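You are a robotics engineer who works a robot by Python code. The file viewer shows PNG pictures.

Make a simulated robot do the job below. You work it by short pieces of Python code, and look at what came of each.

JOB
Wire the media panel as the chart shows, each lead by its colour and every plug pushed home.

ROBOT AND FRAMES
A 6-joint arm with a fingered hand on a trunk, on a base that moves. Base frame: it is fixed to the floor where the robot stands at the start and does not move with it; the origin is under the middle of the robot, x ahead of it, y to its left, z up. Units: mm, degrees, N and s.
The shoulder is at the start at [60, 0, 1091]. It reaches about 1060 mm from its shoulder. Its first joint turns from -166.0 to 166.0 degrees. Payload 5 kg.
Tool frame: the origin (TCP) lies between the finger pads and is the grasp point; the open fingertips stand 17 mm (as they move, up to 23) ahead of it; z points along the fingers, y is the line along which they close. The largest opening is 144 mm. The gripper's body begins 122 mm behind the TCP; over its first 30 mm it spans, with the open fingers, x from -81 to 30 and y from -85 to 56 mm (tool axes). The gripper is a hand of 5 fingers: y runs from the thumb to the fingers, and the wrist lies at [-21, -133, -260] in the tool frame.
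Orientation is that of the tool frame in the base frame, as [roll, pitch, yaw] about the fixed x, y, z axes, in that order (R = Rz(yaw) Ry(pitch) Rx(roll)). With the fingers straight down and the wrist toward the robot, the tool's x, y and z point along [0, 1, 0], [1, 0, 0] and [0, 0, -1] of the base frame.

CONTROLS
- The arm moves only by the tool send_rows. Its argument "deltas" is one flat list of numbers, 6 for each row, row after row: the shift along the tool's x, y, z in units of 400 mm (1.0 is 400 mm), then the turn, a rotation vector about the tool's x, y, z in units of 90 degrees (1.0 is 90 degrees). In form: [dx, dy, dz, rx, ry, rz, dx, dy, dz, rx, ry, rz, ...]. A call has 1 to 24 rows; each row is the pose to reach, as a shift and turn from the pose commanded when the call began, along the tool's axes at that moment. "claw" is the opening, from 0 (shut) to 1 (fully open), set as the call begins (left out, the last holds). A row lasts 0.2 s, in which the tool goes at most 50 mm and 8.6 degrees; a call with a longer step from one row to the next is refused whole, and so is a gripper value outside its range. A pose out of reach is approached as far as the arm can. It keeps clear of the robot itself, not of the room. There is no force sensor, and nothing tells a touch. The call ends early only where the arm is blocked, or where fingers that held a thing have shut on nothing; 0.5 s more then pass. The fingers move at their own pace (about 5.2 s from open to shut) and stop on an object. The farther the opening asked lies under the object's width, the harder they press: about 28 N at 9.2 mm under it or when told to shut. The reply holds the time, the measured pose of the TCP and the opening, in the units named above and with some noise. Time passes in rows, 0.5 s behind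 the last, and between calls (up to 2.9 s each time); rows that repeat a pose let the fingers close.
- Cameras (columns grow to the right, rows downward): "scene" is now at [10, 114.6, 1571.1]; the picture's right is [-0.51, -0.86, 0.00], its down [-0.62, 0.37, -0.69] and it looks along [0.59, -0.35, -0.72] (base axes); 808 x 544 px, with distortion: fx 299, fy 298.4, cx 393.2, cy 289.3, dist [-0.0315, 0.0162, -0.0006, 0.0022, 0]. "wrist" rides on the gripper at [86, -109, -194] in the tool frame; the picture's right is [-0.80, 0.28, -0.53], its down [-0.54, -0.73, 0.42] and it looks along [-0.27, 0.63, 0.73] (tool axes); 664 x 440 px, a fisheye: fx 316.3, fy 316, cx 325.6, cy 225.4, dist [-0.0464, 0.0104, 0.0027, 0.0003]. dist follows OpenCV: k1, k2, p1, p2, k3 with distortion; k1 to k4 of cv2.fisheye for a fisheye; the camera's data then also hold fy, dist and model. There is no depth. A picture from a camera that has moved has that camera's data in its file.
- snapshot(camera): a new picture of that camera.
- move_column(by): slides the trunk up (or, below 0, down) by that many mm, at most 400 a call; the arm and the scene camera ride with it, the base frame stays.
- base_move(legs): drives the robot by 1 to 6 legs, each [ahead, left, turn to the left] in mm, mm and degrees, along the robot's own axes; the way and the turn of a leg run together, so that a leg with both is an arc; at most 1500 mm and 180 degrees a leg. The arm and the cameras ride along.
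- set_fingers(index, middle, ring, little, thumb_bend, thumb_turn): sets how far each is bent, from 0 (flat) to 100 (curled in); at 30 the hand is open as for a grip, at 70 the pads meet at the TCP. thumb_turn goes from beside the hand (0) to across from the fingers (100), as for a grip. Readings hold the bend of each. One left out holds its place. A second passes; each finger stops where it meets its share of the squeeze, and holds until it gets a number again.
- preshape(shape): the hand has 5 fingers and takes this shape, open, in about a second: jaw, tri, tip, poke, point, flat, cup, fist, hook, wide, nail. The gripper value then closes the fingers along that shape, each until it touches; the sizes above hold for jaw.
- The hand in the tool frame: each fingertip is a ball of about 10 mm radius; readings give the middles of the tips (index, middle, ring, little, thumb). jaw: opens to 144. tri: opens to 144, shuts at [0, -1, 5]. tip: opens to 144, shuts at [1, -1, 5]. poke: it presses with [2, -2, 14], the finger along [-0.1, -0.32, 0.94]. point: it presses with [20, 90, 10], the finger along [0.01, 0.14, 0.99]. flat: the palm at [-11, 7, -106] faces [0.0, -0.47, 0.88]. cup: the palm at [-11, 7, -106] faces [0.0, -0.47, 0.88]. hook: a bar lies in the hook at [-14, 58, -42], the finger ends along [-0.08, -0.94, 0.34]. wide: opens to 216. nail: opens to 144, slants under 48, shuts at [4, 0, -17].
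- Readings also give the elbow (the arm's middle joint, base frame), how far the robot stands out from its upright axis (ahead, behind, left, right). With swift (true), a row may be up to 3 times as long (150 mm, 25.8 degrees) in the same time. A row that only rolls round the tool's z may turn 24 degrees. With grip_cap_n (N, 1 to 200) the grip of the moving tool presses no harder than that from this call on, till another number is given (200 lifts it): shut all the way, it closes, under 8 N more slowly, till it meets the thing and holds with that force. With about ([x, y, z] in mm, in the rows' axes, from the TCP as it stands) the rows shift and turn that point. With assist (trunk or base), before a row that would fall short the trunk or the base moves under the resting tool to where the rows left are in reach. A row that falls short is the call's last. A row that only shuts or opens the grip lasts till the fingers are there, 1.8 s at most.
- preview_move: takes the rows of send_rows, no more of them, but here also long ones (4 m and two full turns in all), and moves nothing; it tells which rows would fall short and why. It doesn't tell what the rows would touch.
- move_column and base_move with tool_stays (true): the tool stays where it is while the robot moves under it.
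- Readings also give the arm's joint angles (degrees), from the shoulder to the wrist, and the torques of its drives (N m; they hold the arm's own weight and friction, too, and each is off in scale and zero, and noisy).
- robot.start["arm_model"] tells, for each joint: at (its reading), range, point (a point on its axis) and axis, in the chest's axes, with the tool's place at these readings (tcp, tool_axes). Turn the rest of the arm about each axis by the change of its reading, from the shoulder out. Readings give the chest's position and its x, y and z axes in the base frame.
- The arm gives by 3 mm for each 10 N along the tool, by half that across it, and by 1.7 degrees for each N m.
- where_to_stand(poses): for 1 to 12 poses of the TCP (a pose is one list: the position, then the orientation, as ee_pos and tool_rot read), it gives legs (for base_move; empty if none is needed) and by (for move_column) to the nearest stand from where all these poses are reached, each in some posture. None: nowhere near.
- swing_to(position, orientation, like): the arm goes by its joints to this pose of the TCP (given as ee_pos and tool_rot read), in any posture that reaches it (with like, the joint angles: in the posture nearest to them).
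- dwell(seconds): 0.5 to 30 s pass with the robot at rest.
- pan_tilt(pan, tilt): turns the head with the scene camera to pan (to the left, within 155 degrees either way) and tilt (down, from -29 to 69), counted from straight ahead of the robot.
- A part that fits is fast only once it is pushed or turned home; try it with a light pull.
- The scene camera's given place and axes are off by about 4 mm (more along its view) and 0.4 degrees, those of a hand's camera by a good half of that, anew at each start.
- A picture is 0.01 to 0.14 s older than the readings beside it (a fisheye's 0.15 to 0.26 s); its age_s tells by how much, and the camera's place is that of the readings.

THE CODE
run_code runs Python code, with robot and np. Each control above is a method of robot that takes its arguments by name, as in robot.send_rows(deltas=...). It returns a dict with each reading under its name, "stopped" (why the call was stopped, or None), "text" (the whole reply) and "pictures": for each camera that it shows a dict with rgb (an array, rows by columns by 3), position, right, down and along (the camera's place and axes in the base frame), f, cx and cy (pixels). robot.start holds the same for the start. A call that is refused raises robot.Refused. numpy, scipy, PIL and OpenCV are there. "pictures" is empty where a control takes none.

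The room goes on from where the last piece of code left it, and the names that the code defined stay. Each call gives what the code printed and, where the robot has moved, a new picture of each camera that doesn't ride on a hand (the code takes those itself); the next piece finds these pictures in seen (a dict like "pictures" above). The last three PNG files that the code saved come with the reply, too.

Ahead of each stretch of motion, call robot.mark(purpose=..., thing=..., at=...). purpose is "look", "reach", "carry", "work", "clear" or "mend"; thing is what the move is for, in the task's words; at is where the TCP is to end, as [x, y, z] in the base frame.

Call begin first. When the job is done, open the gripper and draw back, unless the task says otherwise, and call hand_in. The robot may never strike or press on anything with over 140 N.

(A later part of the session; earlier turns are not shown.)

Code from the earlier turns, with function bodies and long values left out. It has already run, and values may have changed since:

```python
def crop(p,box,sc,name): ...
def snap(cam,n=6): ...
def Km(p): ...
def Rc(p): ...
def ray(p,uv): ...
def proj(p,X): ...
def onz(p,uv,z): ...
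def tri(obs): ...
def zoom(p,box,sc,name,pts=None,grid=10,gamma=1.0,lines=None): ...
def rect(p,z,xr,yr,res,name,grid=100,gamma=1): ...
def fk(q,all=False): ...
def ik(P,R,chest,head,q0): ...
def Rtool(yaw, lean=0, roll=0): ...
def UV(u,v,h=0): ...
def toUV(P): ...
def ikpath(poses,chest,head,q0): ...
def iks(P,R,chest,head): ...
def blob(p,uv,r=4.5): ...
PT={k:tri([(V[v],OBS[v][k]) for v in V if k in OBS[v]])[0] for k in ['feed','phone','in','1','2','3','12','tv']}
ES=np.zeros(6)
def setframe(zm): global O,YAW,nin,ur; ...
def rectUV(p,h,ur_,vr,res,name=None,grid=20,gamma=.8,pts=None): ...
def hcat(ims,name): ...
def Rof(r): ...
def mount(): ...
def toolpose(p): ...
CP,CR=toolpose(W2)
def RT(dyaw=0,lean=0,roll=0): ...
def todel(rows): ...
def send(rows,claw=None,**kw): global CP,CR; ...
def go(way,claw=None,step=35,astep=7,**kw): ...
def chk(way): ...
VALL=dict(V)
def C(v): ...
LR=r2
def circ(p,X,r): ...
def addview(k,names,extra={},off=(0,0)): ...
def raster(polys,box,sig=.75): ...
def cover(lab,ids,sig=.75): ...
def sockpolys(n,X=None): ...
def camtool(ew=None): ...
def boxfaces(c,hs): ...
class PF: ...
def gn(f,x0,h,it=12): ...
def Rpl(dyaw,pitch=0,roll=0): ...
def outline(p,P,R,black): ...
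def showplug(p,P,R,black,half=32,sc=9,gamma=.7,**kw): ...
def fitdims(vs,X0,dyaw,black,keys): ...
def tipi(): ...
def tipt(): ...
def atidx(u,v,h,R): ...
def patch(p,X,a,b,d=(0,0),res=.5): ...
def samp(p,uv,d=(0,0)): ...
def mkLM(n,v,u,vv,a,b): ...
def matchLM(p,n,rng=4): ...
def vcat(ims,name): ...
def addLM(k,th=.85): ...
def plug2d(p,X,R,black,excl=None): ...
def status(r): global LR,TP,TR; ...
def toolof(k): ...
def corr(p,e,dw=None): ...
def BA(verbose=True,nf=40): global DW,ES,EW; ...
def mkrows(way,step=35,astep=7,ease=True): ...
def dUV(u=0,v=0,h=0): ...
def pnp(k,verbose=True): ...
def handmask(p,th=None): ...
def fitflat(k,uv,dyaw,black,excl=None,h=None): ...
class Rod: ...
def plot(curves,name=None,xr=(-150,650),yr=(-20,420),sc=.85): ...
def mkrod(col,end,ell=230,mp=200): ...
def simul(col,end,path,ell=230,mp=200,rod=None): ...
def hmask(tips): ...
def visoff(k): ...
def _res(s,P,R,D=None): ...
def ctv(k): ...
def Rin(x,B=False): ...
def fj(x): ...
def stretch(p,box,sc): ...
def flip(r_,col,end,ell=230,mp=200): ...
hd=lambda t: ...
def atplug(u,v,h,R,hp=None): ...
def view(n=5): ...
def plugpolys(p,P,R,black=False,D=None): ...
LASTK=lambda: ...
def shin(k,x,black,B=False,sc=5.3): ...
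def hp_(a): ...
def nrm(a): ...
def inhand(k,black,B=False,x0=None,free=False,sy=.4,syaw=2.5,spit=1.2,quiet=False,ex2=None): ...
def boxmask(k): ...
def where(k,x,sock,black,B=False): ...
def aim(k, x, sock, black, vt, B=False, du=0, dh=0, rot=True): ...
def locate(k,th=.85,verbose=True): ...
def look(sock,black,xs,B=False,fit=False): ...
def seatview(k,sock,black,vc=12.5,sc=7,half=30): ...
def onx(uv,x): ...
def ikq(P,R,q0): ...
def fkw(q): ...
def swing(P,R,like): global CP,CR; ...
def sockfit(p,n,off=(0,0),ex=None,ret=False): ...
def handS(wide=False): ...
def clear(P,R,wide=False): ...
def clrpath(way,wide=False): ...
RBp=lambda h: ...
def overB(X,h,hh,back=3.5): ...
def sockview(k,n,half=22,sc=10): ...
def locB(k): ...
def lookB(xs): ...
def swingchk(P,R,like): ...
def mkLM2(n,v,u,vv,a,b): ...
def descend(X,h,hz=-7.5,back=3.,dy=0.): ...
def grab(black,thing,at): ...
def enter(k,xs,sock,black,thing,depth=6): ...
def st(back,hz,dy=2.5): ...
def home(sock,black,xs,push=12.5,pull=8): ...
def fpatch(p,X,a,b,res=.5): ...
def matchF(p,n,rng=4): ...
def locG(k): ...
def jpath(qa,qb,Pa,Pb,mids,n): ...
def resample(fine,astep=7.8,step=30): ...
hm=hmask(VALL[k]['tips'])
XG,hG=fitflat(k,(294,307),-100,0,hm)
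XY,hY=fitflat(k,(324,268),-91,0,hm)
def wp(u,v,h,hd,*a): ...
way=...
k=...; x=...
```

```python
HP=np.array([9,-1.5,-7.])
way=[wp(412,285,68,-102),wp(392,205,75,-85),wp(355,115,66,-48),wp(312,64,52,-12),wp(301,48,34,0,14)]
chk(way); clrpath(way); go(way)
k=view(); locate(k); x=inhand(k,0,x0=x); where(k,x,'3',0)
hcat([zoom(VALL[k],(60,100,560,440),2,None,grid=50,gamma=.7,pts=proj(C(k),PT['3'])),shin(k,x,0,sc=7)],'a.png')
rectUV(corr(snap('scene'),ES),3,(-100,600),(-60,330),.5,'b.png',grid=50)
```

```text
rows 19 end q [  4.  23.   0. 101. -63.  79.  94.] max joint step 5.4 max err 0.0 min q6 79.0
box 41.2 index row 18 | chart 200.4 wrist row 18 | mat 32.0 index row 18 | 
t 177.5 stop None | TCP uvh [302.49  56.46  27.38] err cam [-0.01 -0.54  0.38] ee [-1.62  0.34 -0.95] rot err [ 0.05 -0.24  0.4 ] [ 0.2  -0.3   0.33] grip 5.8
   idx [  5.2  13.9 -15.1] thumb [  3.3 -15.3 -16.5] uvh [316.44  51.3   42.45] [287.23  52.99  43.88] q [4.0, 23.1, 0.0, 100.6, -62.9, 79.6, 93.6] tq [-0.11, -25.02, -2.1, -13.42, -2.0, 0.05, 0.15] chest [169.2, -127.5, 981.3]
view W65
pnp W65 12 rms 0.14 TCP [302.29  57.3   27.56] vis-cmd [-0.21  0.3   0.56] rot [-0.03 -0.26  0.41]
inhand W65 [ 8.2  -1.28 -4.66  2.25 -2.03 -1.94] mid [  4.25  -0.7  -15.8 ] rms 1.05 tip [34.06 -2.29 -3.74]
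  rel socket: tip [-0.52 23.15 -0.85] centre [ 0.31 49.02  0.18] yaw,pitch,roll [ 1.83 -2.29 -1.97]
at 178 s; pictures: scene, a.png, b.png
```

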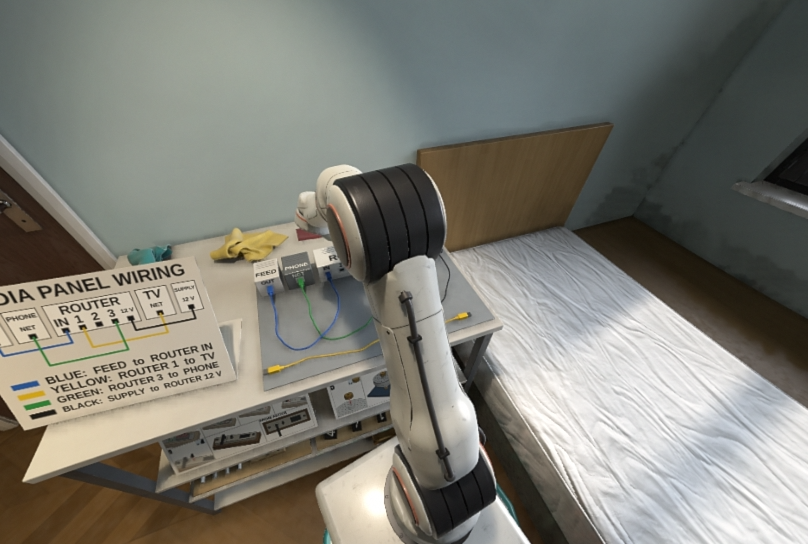

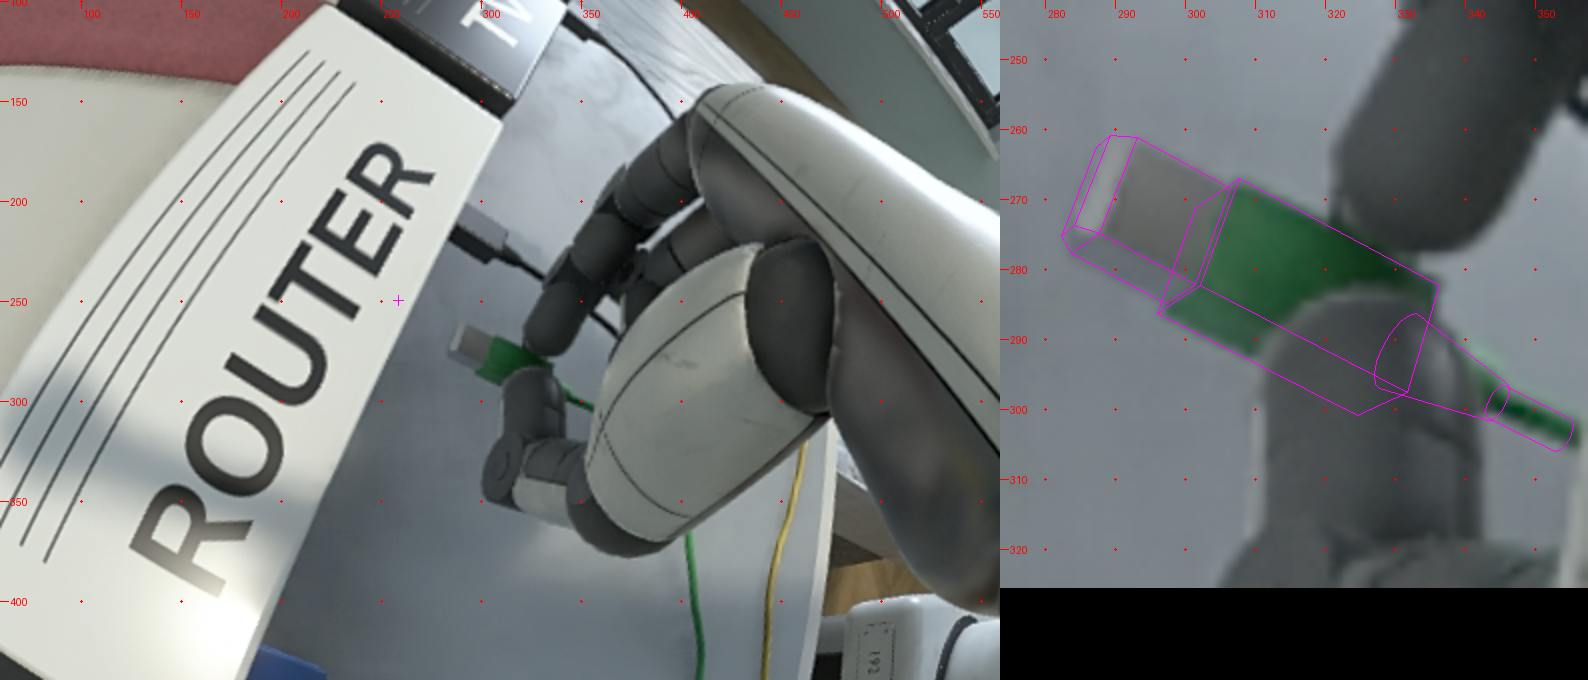

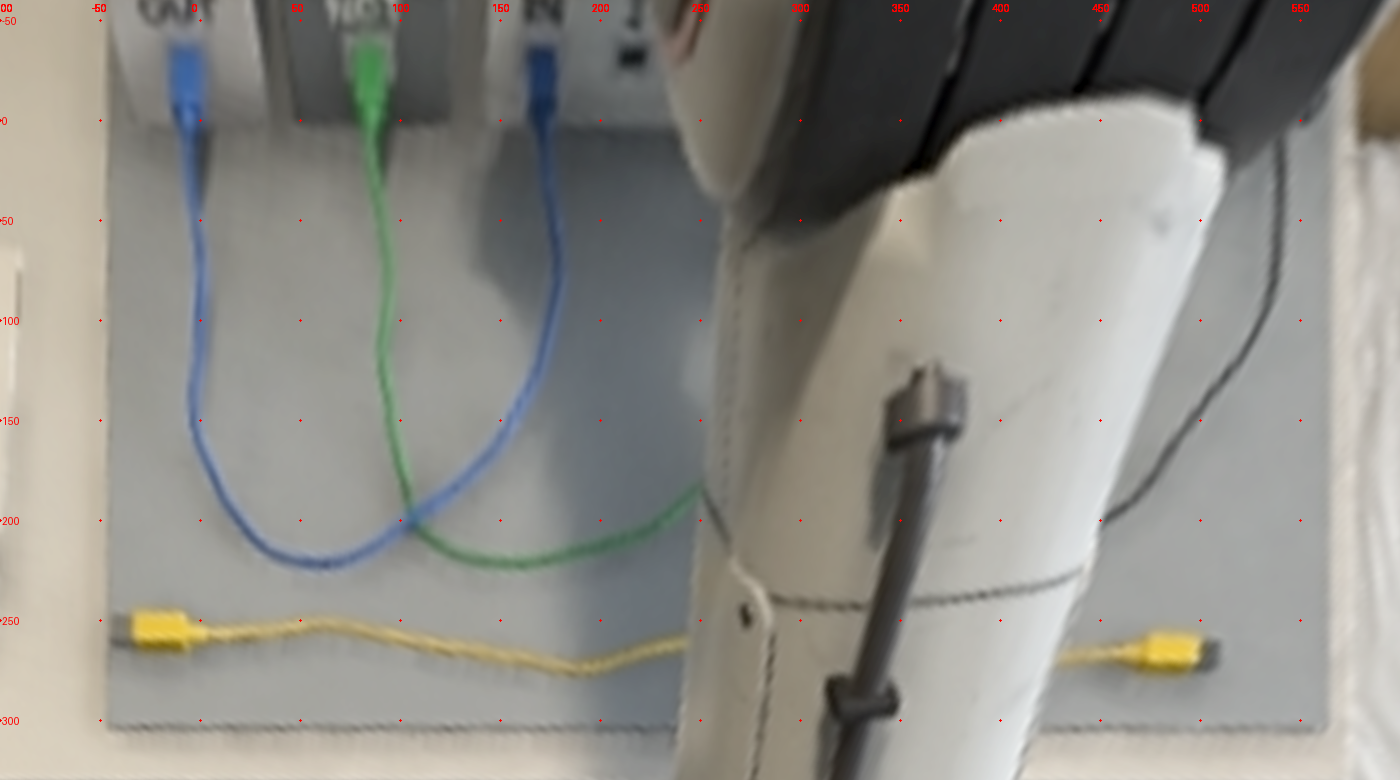

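```python
for kk in list(VALL)[-45:]:
    v=VALL[kk]
    if 'tips' in v and v['tips'][0][1]<17: print(kk,toUV(v['CP']).round(),v['tips'][0],v['tips'][4],v.get('grip'))
print(VALL['W65'].keys())
```

```text
W21 [527.  33.  21.] [  3.6  13.1 -15. ] [  4.8 -15.7 -18.4] None
W22 [528.  23.  22.] [  3.6  13.1 -15. ] [  3.3 -15.3 -17.9] None
W23 [528.  13.  21.] [  3.6  13.1 -15. ] [  0.7 -16.  -18.4] None
W24 [528.  10.  21.] [  3.6  13.1 -15. ] [  0.7 -16.  -18.4] None
W25 [528.  17.  22.] [  3.6  13.1 -15. ] [  2.9 -16.5 -17.7] None
W32 [-9. 84. -4.] [  5.2  14.1 -16.4] [  2.8 -17.  -18.8] None
W33 [-6. 84. 32.] [  4.   13.9 -16.1] [  3.2 -15.5 -17.6] None
W34 [-1. 43. 26.] [  4.5  12.7 -16.2] [  3.2 -15.5 -17.6] None
W35 [-1. 22. 25.] [  4.5  12.7 -16.2] [  2.7 -17.3 -18. ] None
W36 [-1. 11. 25.] [  7.   12.4 -15.6] [  3.5 -16.1 -17.1] None
W37 [-1. -1. 24.] [  4.8  12.6 -16.3] [  5.5 -16.5 -18.1] None
W38 [-1.  7. 25.] [  4.2  12.8 -15.8] [  4.3 -16.4 -17.8] None
W42 [259.  90.  55.] [  3.6  13.8 -15.7] [  3.2 -15.6 -17.9] None
W43 [346.  47.  22.] [  3.6  13.8 -15.7] [  3.2 -15.6 -17.9] None
W44 [345.  23.  21.] [  3.6  13.8 -15.7] [  3.2 -15.6 -17.9] None
W45 [345.  11.  21.] [  4.4  14.5 -14.8] [  1.1 -15.3 -17.9] None
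W46 [345.  18.  21.] [  4.4  14.5 -14.8] [  2.1 -16.2 -17.4] None
W49 [170.  51.  23.] [  4.9  11.6 -14.6] [  3.3 -16.6 -18. ] None
W50 [172.  24.  21.] [  5.9  13.2 -15.5] [  1.3 -16.8 -18.1] None
W51 [172.  12.  21.] [  5.9  13.2 -15.5] [  0.  -15.9 -18. ] None
W52 [172.  20.  21.] [  5.   12.3 -14.9] [  3.5 -17.  -17.4] None
W57 [86. 45. 26.] [  4.   13.8 -16.1] [  2.7 -16.2 -18.1] None
W58 [86. 12. 26.] [  4.   13.8 -16.1] [  4.2 -15.5 -18.1] None
W59 [86.  0. 26.] [  3.4  13.3 -15.8] [  4.2 -15.5 -18.1] None
W60 [86.  8. 26.] [  4.1  14.  -16. ] [  3.5 -16.  -18.1] None
W64 [427. 329.  39.] [  5.2  13.9 -15.1] [  3.3 -15.3 -16.5] None
W65 [302.  57.  27.] [  5.2  13.9 -15.1] [  3.3 -15.3 -16.5] None
dict_keys(['position', 'right', 'down', 'along', 'f', 'cx', 'cy', 'fy', 'dist', 'model', 'age_s', 'rgb', 'tips', 'CP', 'CR'])
['plugpolys', 'showplug', 'plug2d', 'atplug']
at 178 s; pictures: none, as the robot has not moved
```

```python
xb=inhand('W49',0,x0=[5.4,-1.5,-10.7,1,0,0]); xb=inhand('W50',0,x0=xb)
for kk in ('W49','W50','W63','W64','W65'):
    inhand(kk,0,x0=[8,-2,-8,1,0,0] if kk>'W6' else xb,sy=30,syaw=30,spit=30)
hcat([zoom(VALL[kk],(275,245,360,320),6,None,gamma=.7,grid=10) for kk in ('W49','W63','W65')],'a.png')
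```

```text
inhand W49 [  5.56  -2.68 -11.28   1.2    0.77   1.39] mid [  4.1  -2.5 -16.3] rms 1.02 tip [ 31.45  -3.22 -11.62]
inhand W50 [ 5.07 -1.98 -9.58  2.21  0.16 -1.36] mid [  3.6  -1.8 -16.8] rms 1.66 tip [30.95 -2.98 -9.66]
inhand W49 [ 4.92 -1.66 -9.63  1.13  0.48  0.62] mid [  4.1  -2.5 -16.3] rms 1.00 tip [30.82 -2.17 -9.85]
inhand W50 [  7.64  -7.23 -17.13  10.45  10.85  -0.56] mid [  3.6  -1.8 -16.8] rms 1.64 tip [ 32.66 -11.84 -22.01]
inhand W63 [ 7.67 -1.11 -7.8   0.07 -0.79 -0.84] mid [  3.55  -0.35 -17.4 ] rms 0.66 tip [33.57 -1.14 -7.44]
inhand W64 [ 8.87 -1.3  -6.42  8.27  6.32 -5.16] mid [  4.25  -0.7  -15.8 ] rms 2.21 tip [34.35 -5.   -9.27]
inhand W65 [ 6.63  0.13 -2.55  4.6   2.41 -1.23] mid [  4.25  -0.7  -15.8 ] rms 1.15 tip [32.42 -1.95 -3.64]
at 178 s; pictures: a.png
```

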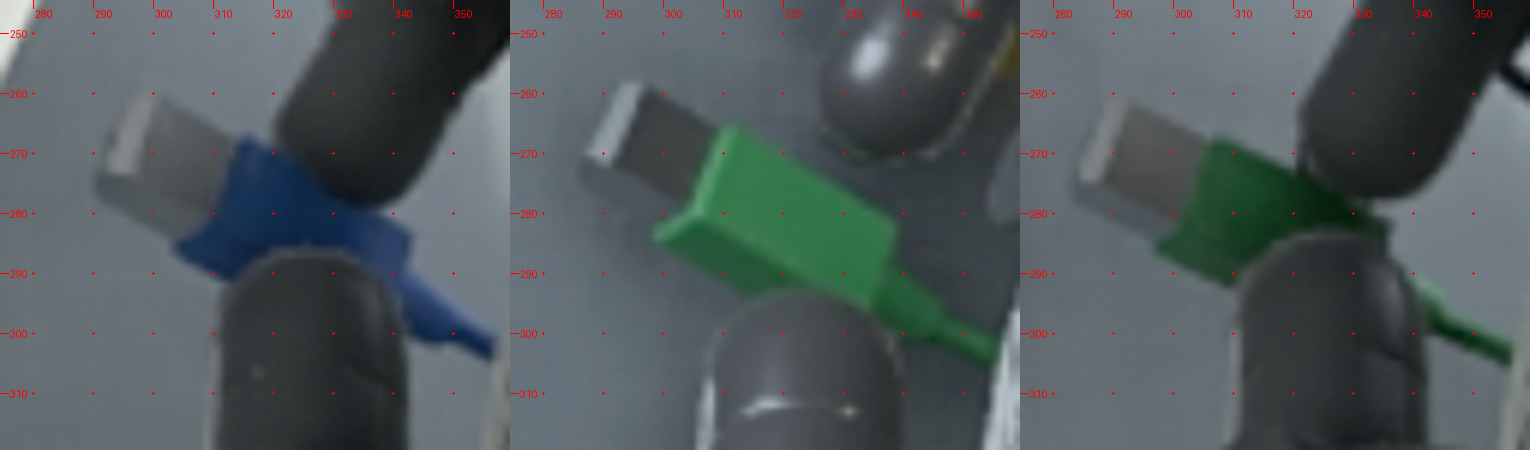

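```python
xs=np.array([8,-1.1,-4.3,2.5,-1,-1.5]); print(xs[:3]+Rin(xs[3:])@[25.9,0,0])
enter('W65',xs,'3',0,'green plug into ROUTER 3',depth=7)
k,x=look('3',0,xs,fit=True)
```

```text
[33.87 -2.23 -3.85]
t 179.6 stop None | TCP uvh [300.95  29.73  28.  ] err cam [-0.65  3.11  1.02] ee [-0.77  2.69  1.07] rot err [-0.05 -0.13 -0.1 ] [-0.28 -0.   -0.38] grip 5.8
   idx [  3.8  14.2 -14.4] thumb [  3.3 -15.3 -16.5] uvh [315.65  26.7   42.08] [286.21  26.22  44.96] q [4.8, 26.5, 0.0, 94.9, -61.6, 80.5, 92.8] tq [-0.12, -25.56, -1.78, -15.34, -2.07, -0.91, 0.3] chest [168.9, -127.5, 981.3]
view W66
pnp W66 8 rms 0.10 TCP [300.91  28.73  28.66] vis-cmd [-0.69  2.11  1.68] rot [-0.13 -0.07 -0.  ]
  rel socket: tip [-0.73 -5.17  1.23] centre [-0.54 20.73  1.14] yaw,pitch,roll [ 0.42  0.18 -0.09]
inhand W66 [ 7.63 -0.79 -4.61  3.   -0.06 -0.91] mid [  3.55  -0.55 -15.45] rms 1.27 tip [33.49 -2.14 -4.58]
  rel socket: tip [-0.64 -4.77  1.95] centre [-0.24 21.13  1.44] yaw,pitch,roll [0.89 1.14 0.49]
at 180 s; pictures: scene, a.png
```

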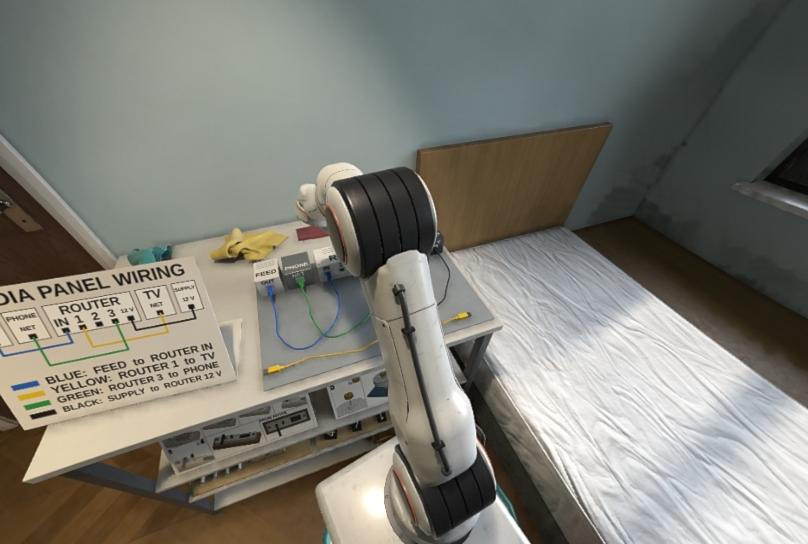

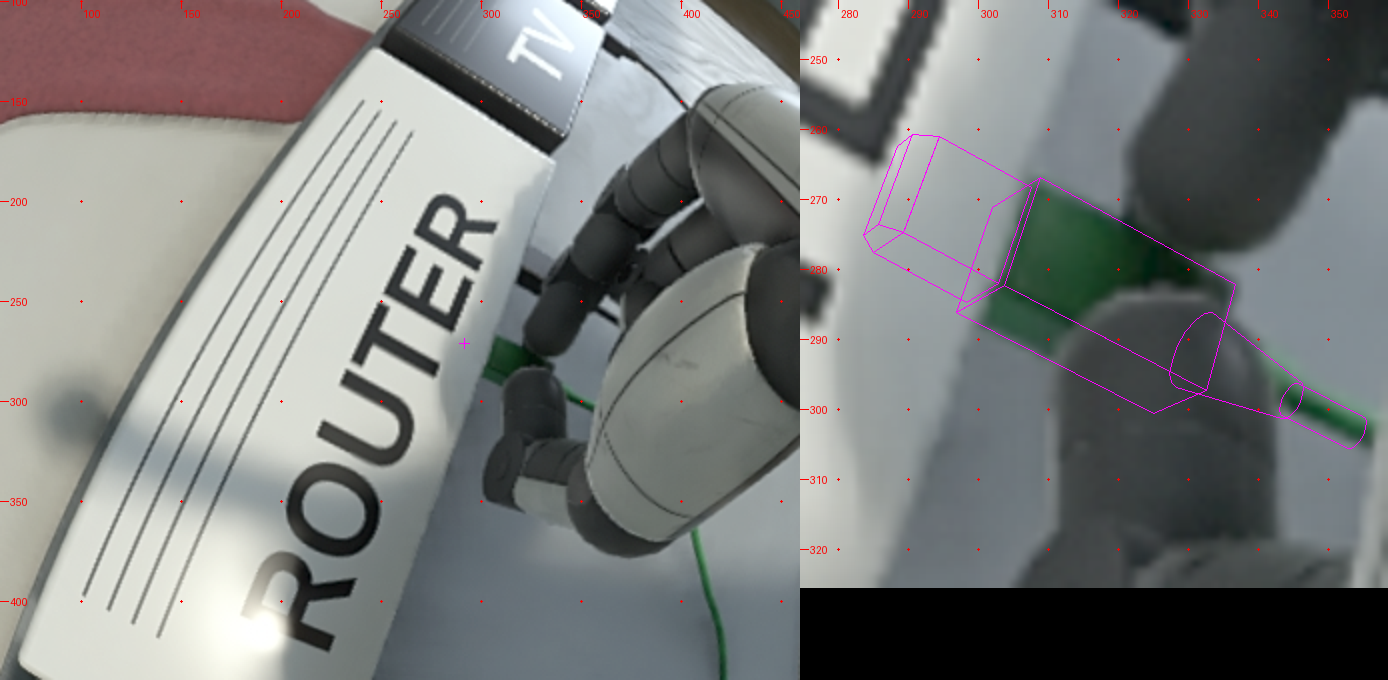

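```python
for kk in ('W22','W44','W50','W51','W66'): print(kk,toUV(toolof(kk)[0])-toUV(VALL[kk]['CP']))
go([(CP+dUV(-.9,-.5,1.6),CR,2.5),(CP+dUV(-.9,-5,1.6),CR,2.5)])
xs=np.array([7.3,-.3,-3.,2.5,-1,-1.5])
k,_=look('3',0,xs)
```

```text
W22 [-2.18  1.42  1.27]
W44 [0.51 1.99 0.2 ]
W50 [-0.21  1.25 -0.07]
W51 [-0.14  4.42  0.63]
W66 [-0.69  2.11  1.68]
t 180.9 stop None | TCP uvh [300.82  23.56  28.08] err cam [ 0.12  1.94 -0.5 ] ee [-0.18  1.45  0.07] rot err [-0.18 -0.1   0.1 ] [-0.08 -0.09 -0.08] grip 5.7
   idx [  3.3  14.9 -15.2] thumb [  1.8 -14.3 -17.1] uvh [316.19  21.13  42.97] [287.01  21.56  45.56] q [4.7, 27.2, 0.0, 93.7, -61.6, 81.0, 92.4] tq [-0.87, -25.55, -1.62, -16.93, -2.34, -1.63, 0.28] chest [168.8, -127.5, 981.3]
view W67
pnp W67 7 rms 0.10 TCP [300.5   24.78  28.97] vis-cmd [-0.2   3.16  0.39] rot [-0.21 -0.18  0.11]
  rel socket: tip [-0.34 -8.42  0.13] centre [-0.2  17.48  0.1 ] yaw,pitch,roll [ 0.31  0.07 -0.16]
at 181 s; pictures: scene, a.png
```

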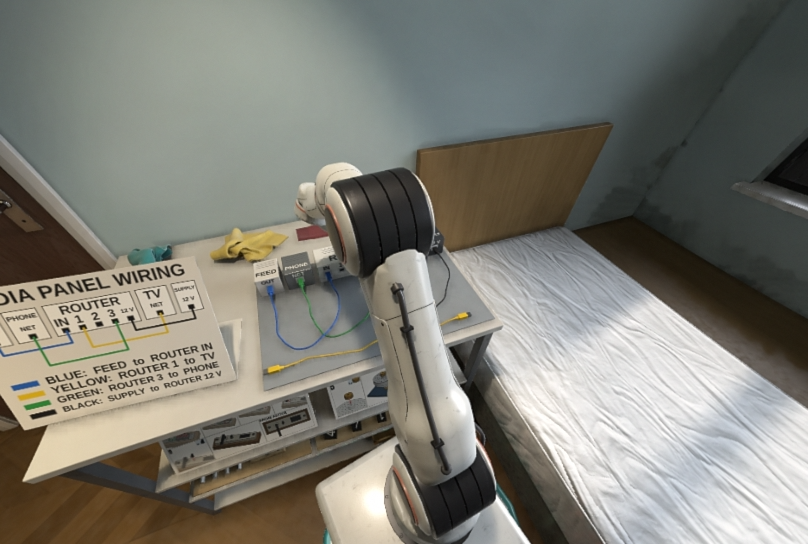

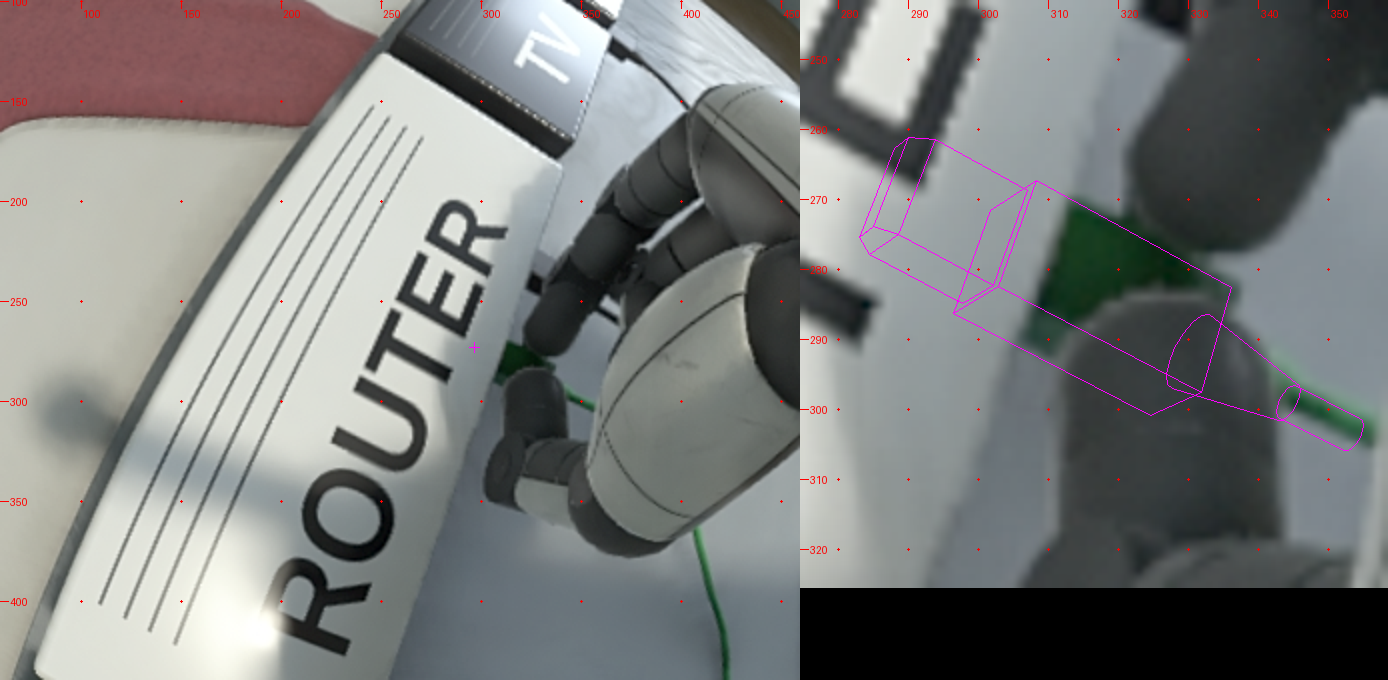

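```python
go([(CP+dUV(0,-8.5,0),CR,2.5)])
k,_=look('3',0,xs)
hcat([seatview(k,'3',0,13,sc=9),seatview('W51','in',0,13,sc=9)],'b.png')
```

```text
t 182.2 stop None | TCP uvh [300.36  14.26  29.55] err cam [-0.35  1.14  0.97] ee [-0.88  3.77  2.67] rot err [-0.14 -0.12 -0.01] [-0.19 -0.19  0.02] grip 5.4
   idx [  4.1  14.1 -14.5] thumb [  3.2 -13.8 -17.3] uvh [314.95  10.95  43.76] [287.11  10.9   47.25] q [4.8, 28.3, 0.0, 91.9, -61.7, 81.8, 91.4] tq [-0.55, -27.13, -1.86, -16.32, -2.27, -1.53, 0.33] chest [169.0, -127.5, 981.3]
view W68
pnp W68 6 rms 0.13 TCP [300.93  16.47  30.14] vis-cmd [0.23 3.35 1.56] rot [-0.23 -0.17 -0.  ]
  rel socket: tip [  0.03 -16.73   1.31] centre [0.22 9.17 1.28] yaw,pitch,roll [ 0.42  0.08 -0.19]
at 182 s; pictures: scene, a.png, b.png
```

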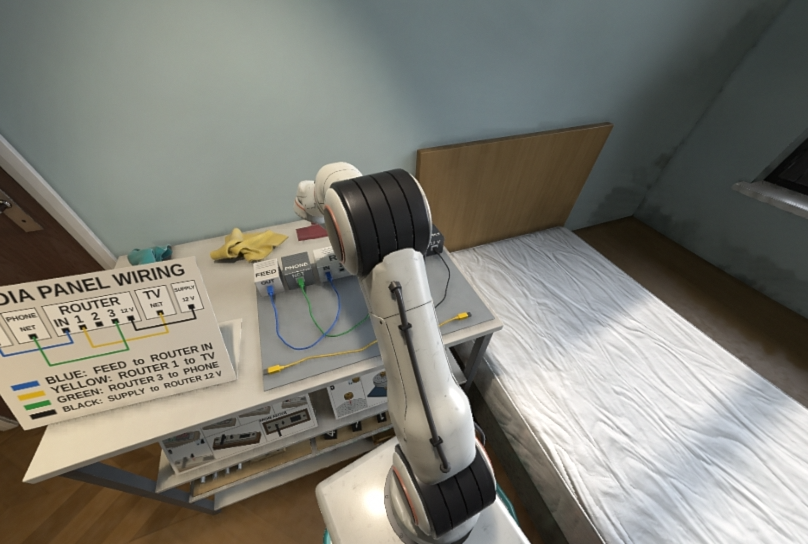

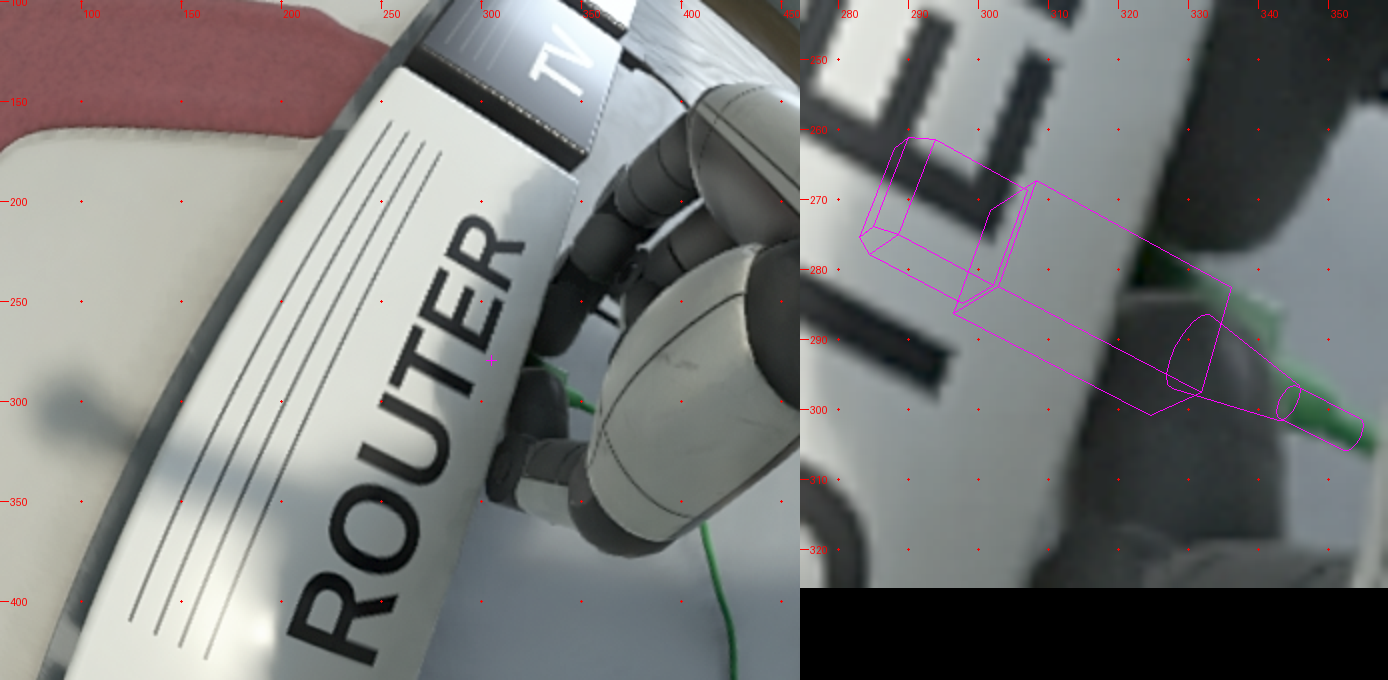

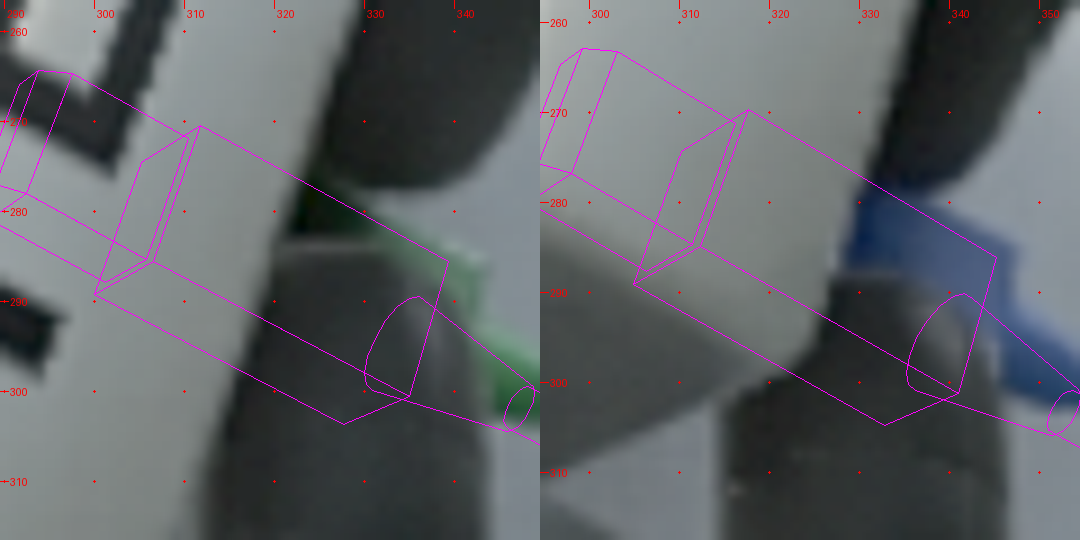

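```python
Rn=RT(0); Pn=PT['3']+dUV(0,15,0)-Rn@np.array([8,-1.0,-13.])
robot.mark(purpose='mend',thing='green plug at ROUTER 3, deeper grip',at=Pn.tolist())
send([(CP+dUV(0,3,0),CR)],claw=.13)
go([(Pn,Rn,6)])
k=view(); locate(k)
hcat([seatview(k,'3',0,13,sc=9),seatview('W53','in',0,13,sc=9)],'b.png')
```

```text
t 182.9 stop None | TCP uvh [299.47  15.47  29.21] err cam [-1.23 -0.64  0.63] ee [-0.47 -0.92  0.47] rot err [-0.08 -0.17 -0.2 ] [-0.18 -0.1  -0.28] grip 7.9
   idx [  3.6  16.6 -14.7] thumb [  2.7 -16.  -16.8] uvh [316.55  12.69  43.54] [284.01  12.56  46.47] q [4.8, 28.1, 0.0, 92.1, -61.7, 81.6, 91.5] tq [-0.05, -26.15, -2.15, -14.31, -2.02, 0.13, -0.03] chest [169.5, -127.6, 981.3]
t 184.2 stop None | TCP uvh [301.74  22.89  22.1 ] err cam [-0.02 -0.16  3.1 ] ee [-1.02 -0.53  2.95] rot err [-0.51  0.2  -0.02] [-0.6   0.2  -0.17] grip 18.6
   idx [  4.   18.2 -15.4] thumb [  2.7 -20.8 -17.6] uvh [319.8   18.94  37.68] [280.78  20.25  39.52] q [4.1, 28.1, 0.0, 94.0, -63.8, 80.8, 92.3] tq [1.04, -23.21, -1.68, -11.36, -1.58, 0.38, 0.03] chest [169.2, -127.4, 981.3]
view W69
pnp W69 6 rms 0.09 TCP [301.99  22.3   22.31] vis-cmd [ 0.23 -0.75  3.31] rot [-0.67  0.26 -0.06]
at 184 s; pictures: scene, b.png
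```

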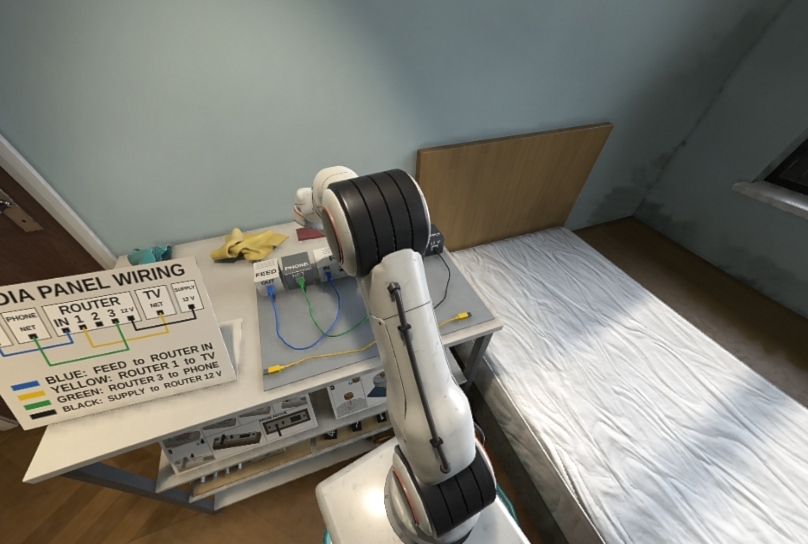

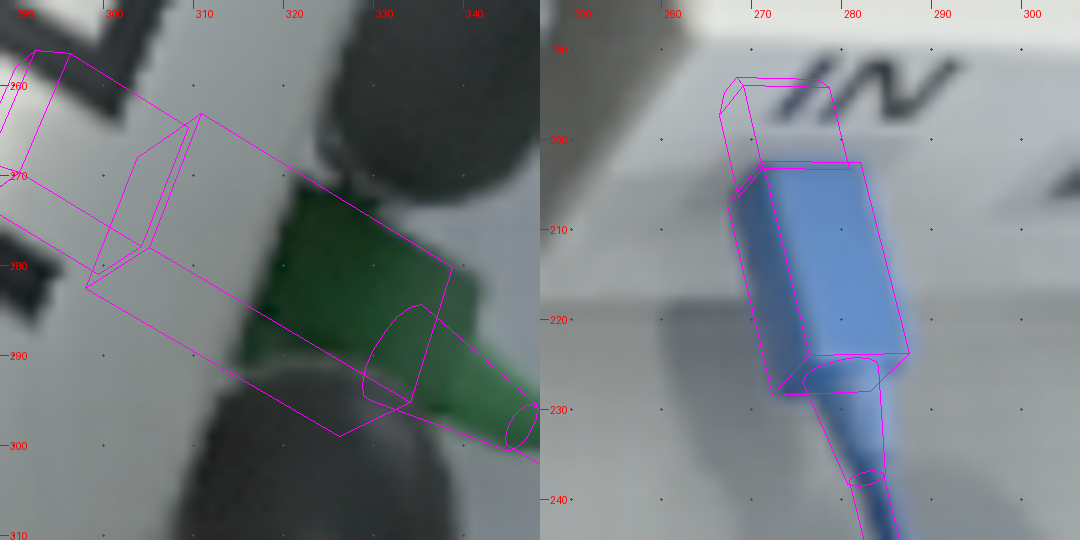

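```python
k=view(); locate(k)
hcat([zoom(VALL[k],(270,190,420,390),4.5,None,grid=50,gamma=.55),zoom(VALL['W52'],(270,190,420,390),4.5,None,grid=50,gamma=.55)],'a.png')
hcat([zoom(VALL[k],(305,245,365,305),13,None,grid=10,gamma=.45),zoom(VALL['W63'],(305,245,365,305),13,None,grid=10,gamma=.6)],'b.png')
print(clear(*toolof(k)))
```

```text
view W70
pnp W70 6 rms 0.09 TCP [301.99  22.3   22.31] vis-cmd [ 0.23 -0.75  3.31] rot [-0.67  0.26 -0.06]
(np.float64(6.447853181393011), 'index', np.float64(197.87458983794534), 'wrist', np.float64(27.60105092858771), 'index')
at 184 s; pictures: a.png, b.png
```

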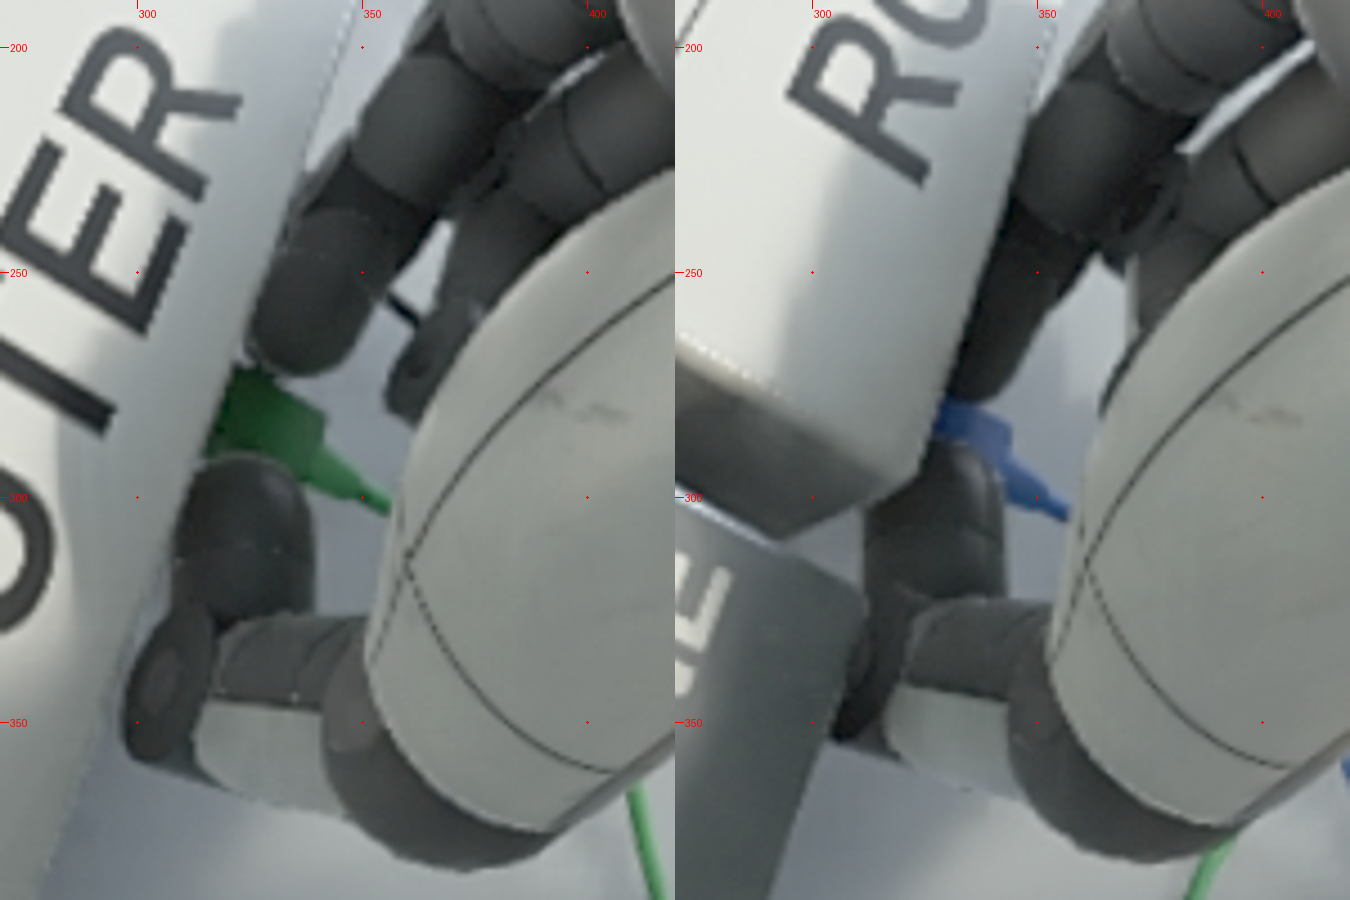

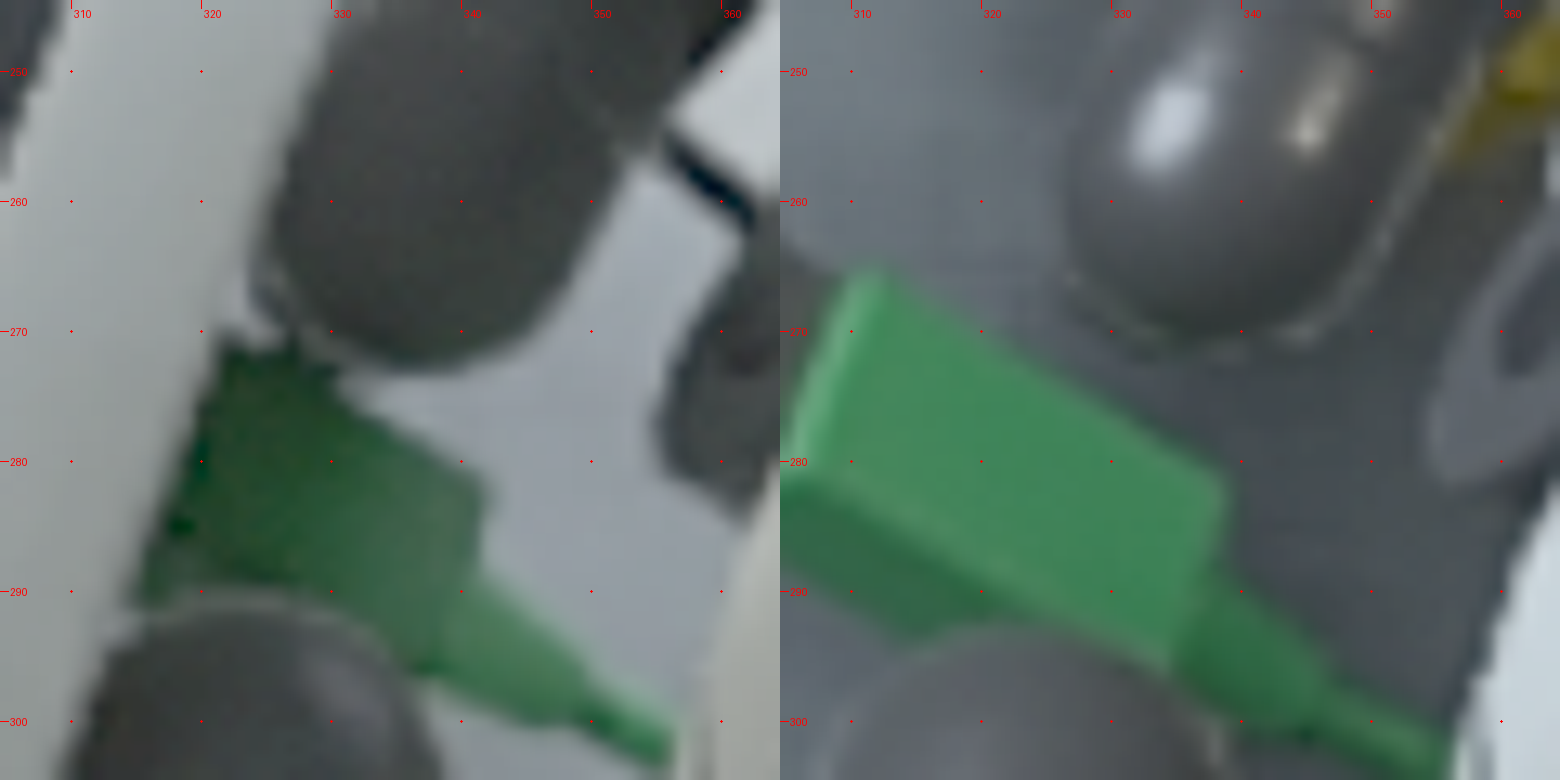

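```python
robot.mark(purpose='work',thing='green plug into ROUTER 3',at=(CP+dUV(0,-3,3)).tolist())
P1=CP+dUV(0,0,3)
send([(P1,CR),(P1,CR)],claw=0,grip_cap_n=26)
go([(CP+dUV(0,-8.5,0),CR,2.5)])
k=view(); locate(k)
hcat([seatview(k,'3',0,13,sc=9),seatview('W70','3',0,13,sc=9)],'b.png')
```

```text
t 185.1 stop None | TCP uvh [303.34  23.54  22.68] err cam [1.58 0.5  0.68] ee [ 0.46 -0.19 -0.05] rot err [-0.36  0.09  0.13] [-0.3  -0.    0.13] grip 9.5
   idx [  4.5  14.1 -16.5] thumb [  3.3 -15.6 -17.8] uvh [317.34  19.1   39.27] [287.63  20.23  40.38] q [4.2, 28.0, 0.0, 94.0, -63.6, 80.9, 91.9] tq [-0.24, -25.39, -2.11, -14.54, -1.96, 0.16, 0.06] chest [169.3, -127.6, 981.2]
t 186.5 stop None | TCP uvh [303.36  19.26  23.8 ] err cam [1.6  4.71 1.8 ] ee [0.72 4.1  1.25] rot err [-0.43 -0.17  0.55] [-0.4  -0.1   0.33] grip 8.1
   idx [  4.1  14.1 -15.9] thumb [  2.7 -14.8 -17.6] uvh [317.38  15.24  39.79] [288.45  16.36  41.28] q [4.2, 28.9, 0.0, 92.6, -63.7, 81.8, 91.4] tq [-0.51, -25.91, -1.94, -18.68, -2.78, -2.73, 0.45] chest [169.9, -126.7, 981.8]
view W71
pnp W71 6 rms 0.08 TCP [302.24  19.9   23.82] vis-cmd [0.49 5.35 1.82] rot [-0.46 -0.23  0.49]
at 187 s; pictures: scene, b.png
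```

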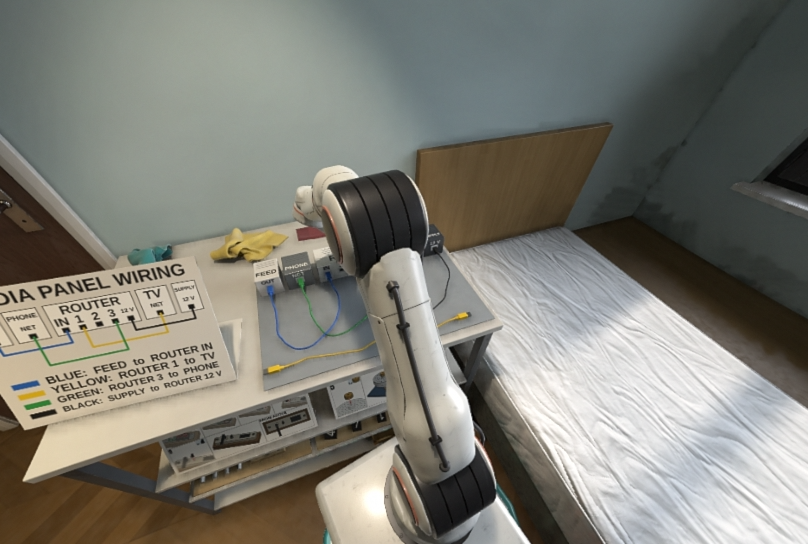

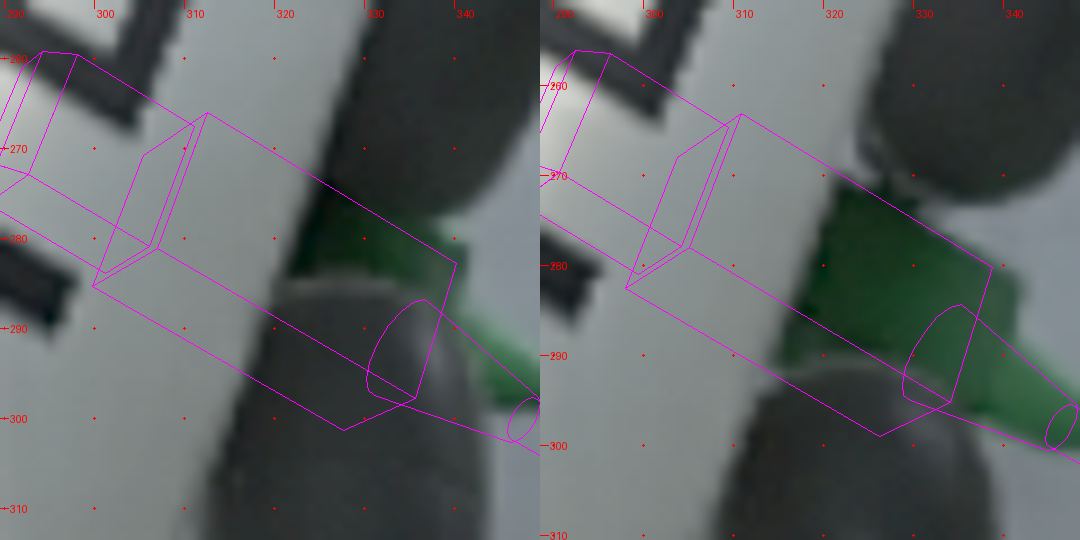

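```python
go([(CP+dUV(0,9.5,0),CR,3)])
k=view(); locate(k)
hcat([seatview(k,'3',0,13,sc=9),seatview('W52','in',0,13,sc=9)],'b.png')
```

```text
t 187.8 stop None | TCP uvh [300.29  20.43  23.18] err cam [-1.46 -3.62  1.18] ee [-0.72 -2.09  1.35] rot err [-0.22  0.1  -0.1 ] [-0.2   0.2  -0.27] grip 7.7
   idx [  5.   13.5 -16.3] thumb [  3.8 -15.4 -18. ] uvh [313.72  15.43  39.54] [284.82  16.68  41.13] q [4.1, 27.9, 0.0, 93.8, -63.5, 80.9, 91.7] tq [1.48, -25.46, -1.76, -11.23, -1.42, 2.03, -0.25] chest [171.7, -129.3, 981.2]
view W72
pnp W72 6 rms 0.08 TCP [301.01  21.23  23.53] vis-cmd [-0.75 -2.82  1.53] rot [-0.35  0.24 -0.06]
at 188 s; pictures: scene, b.png
```

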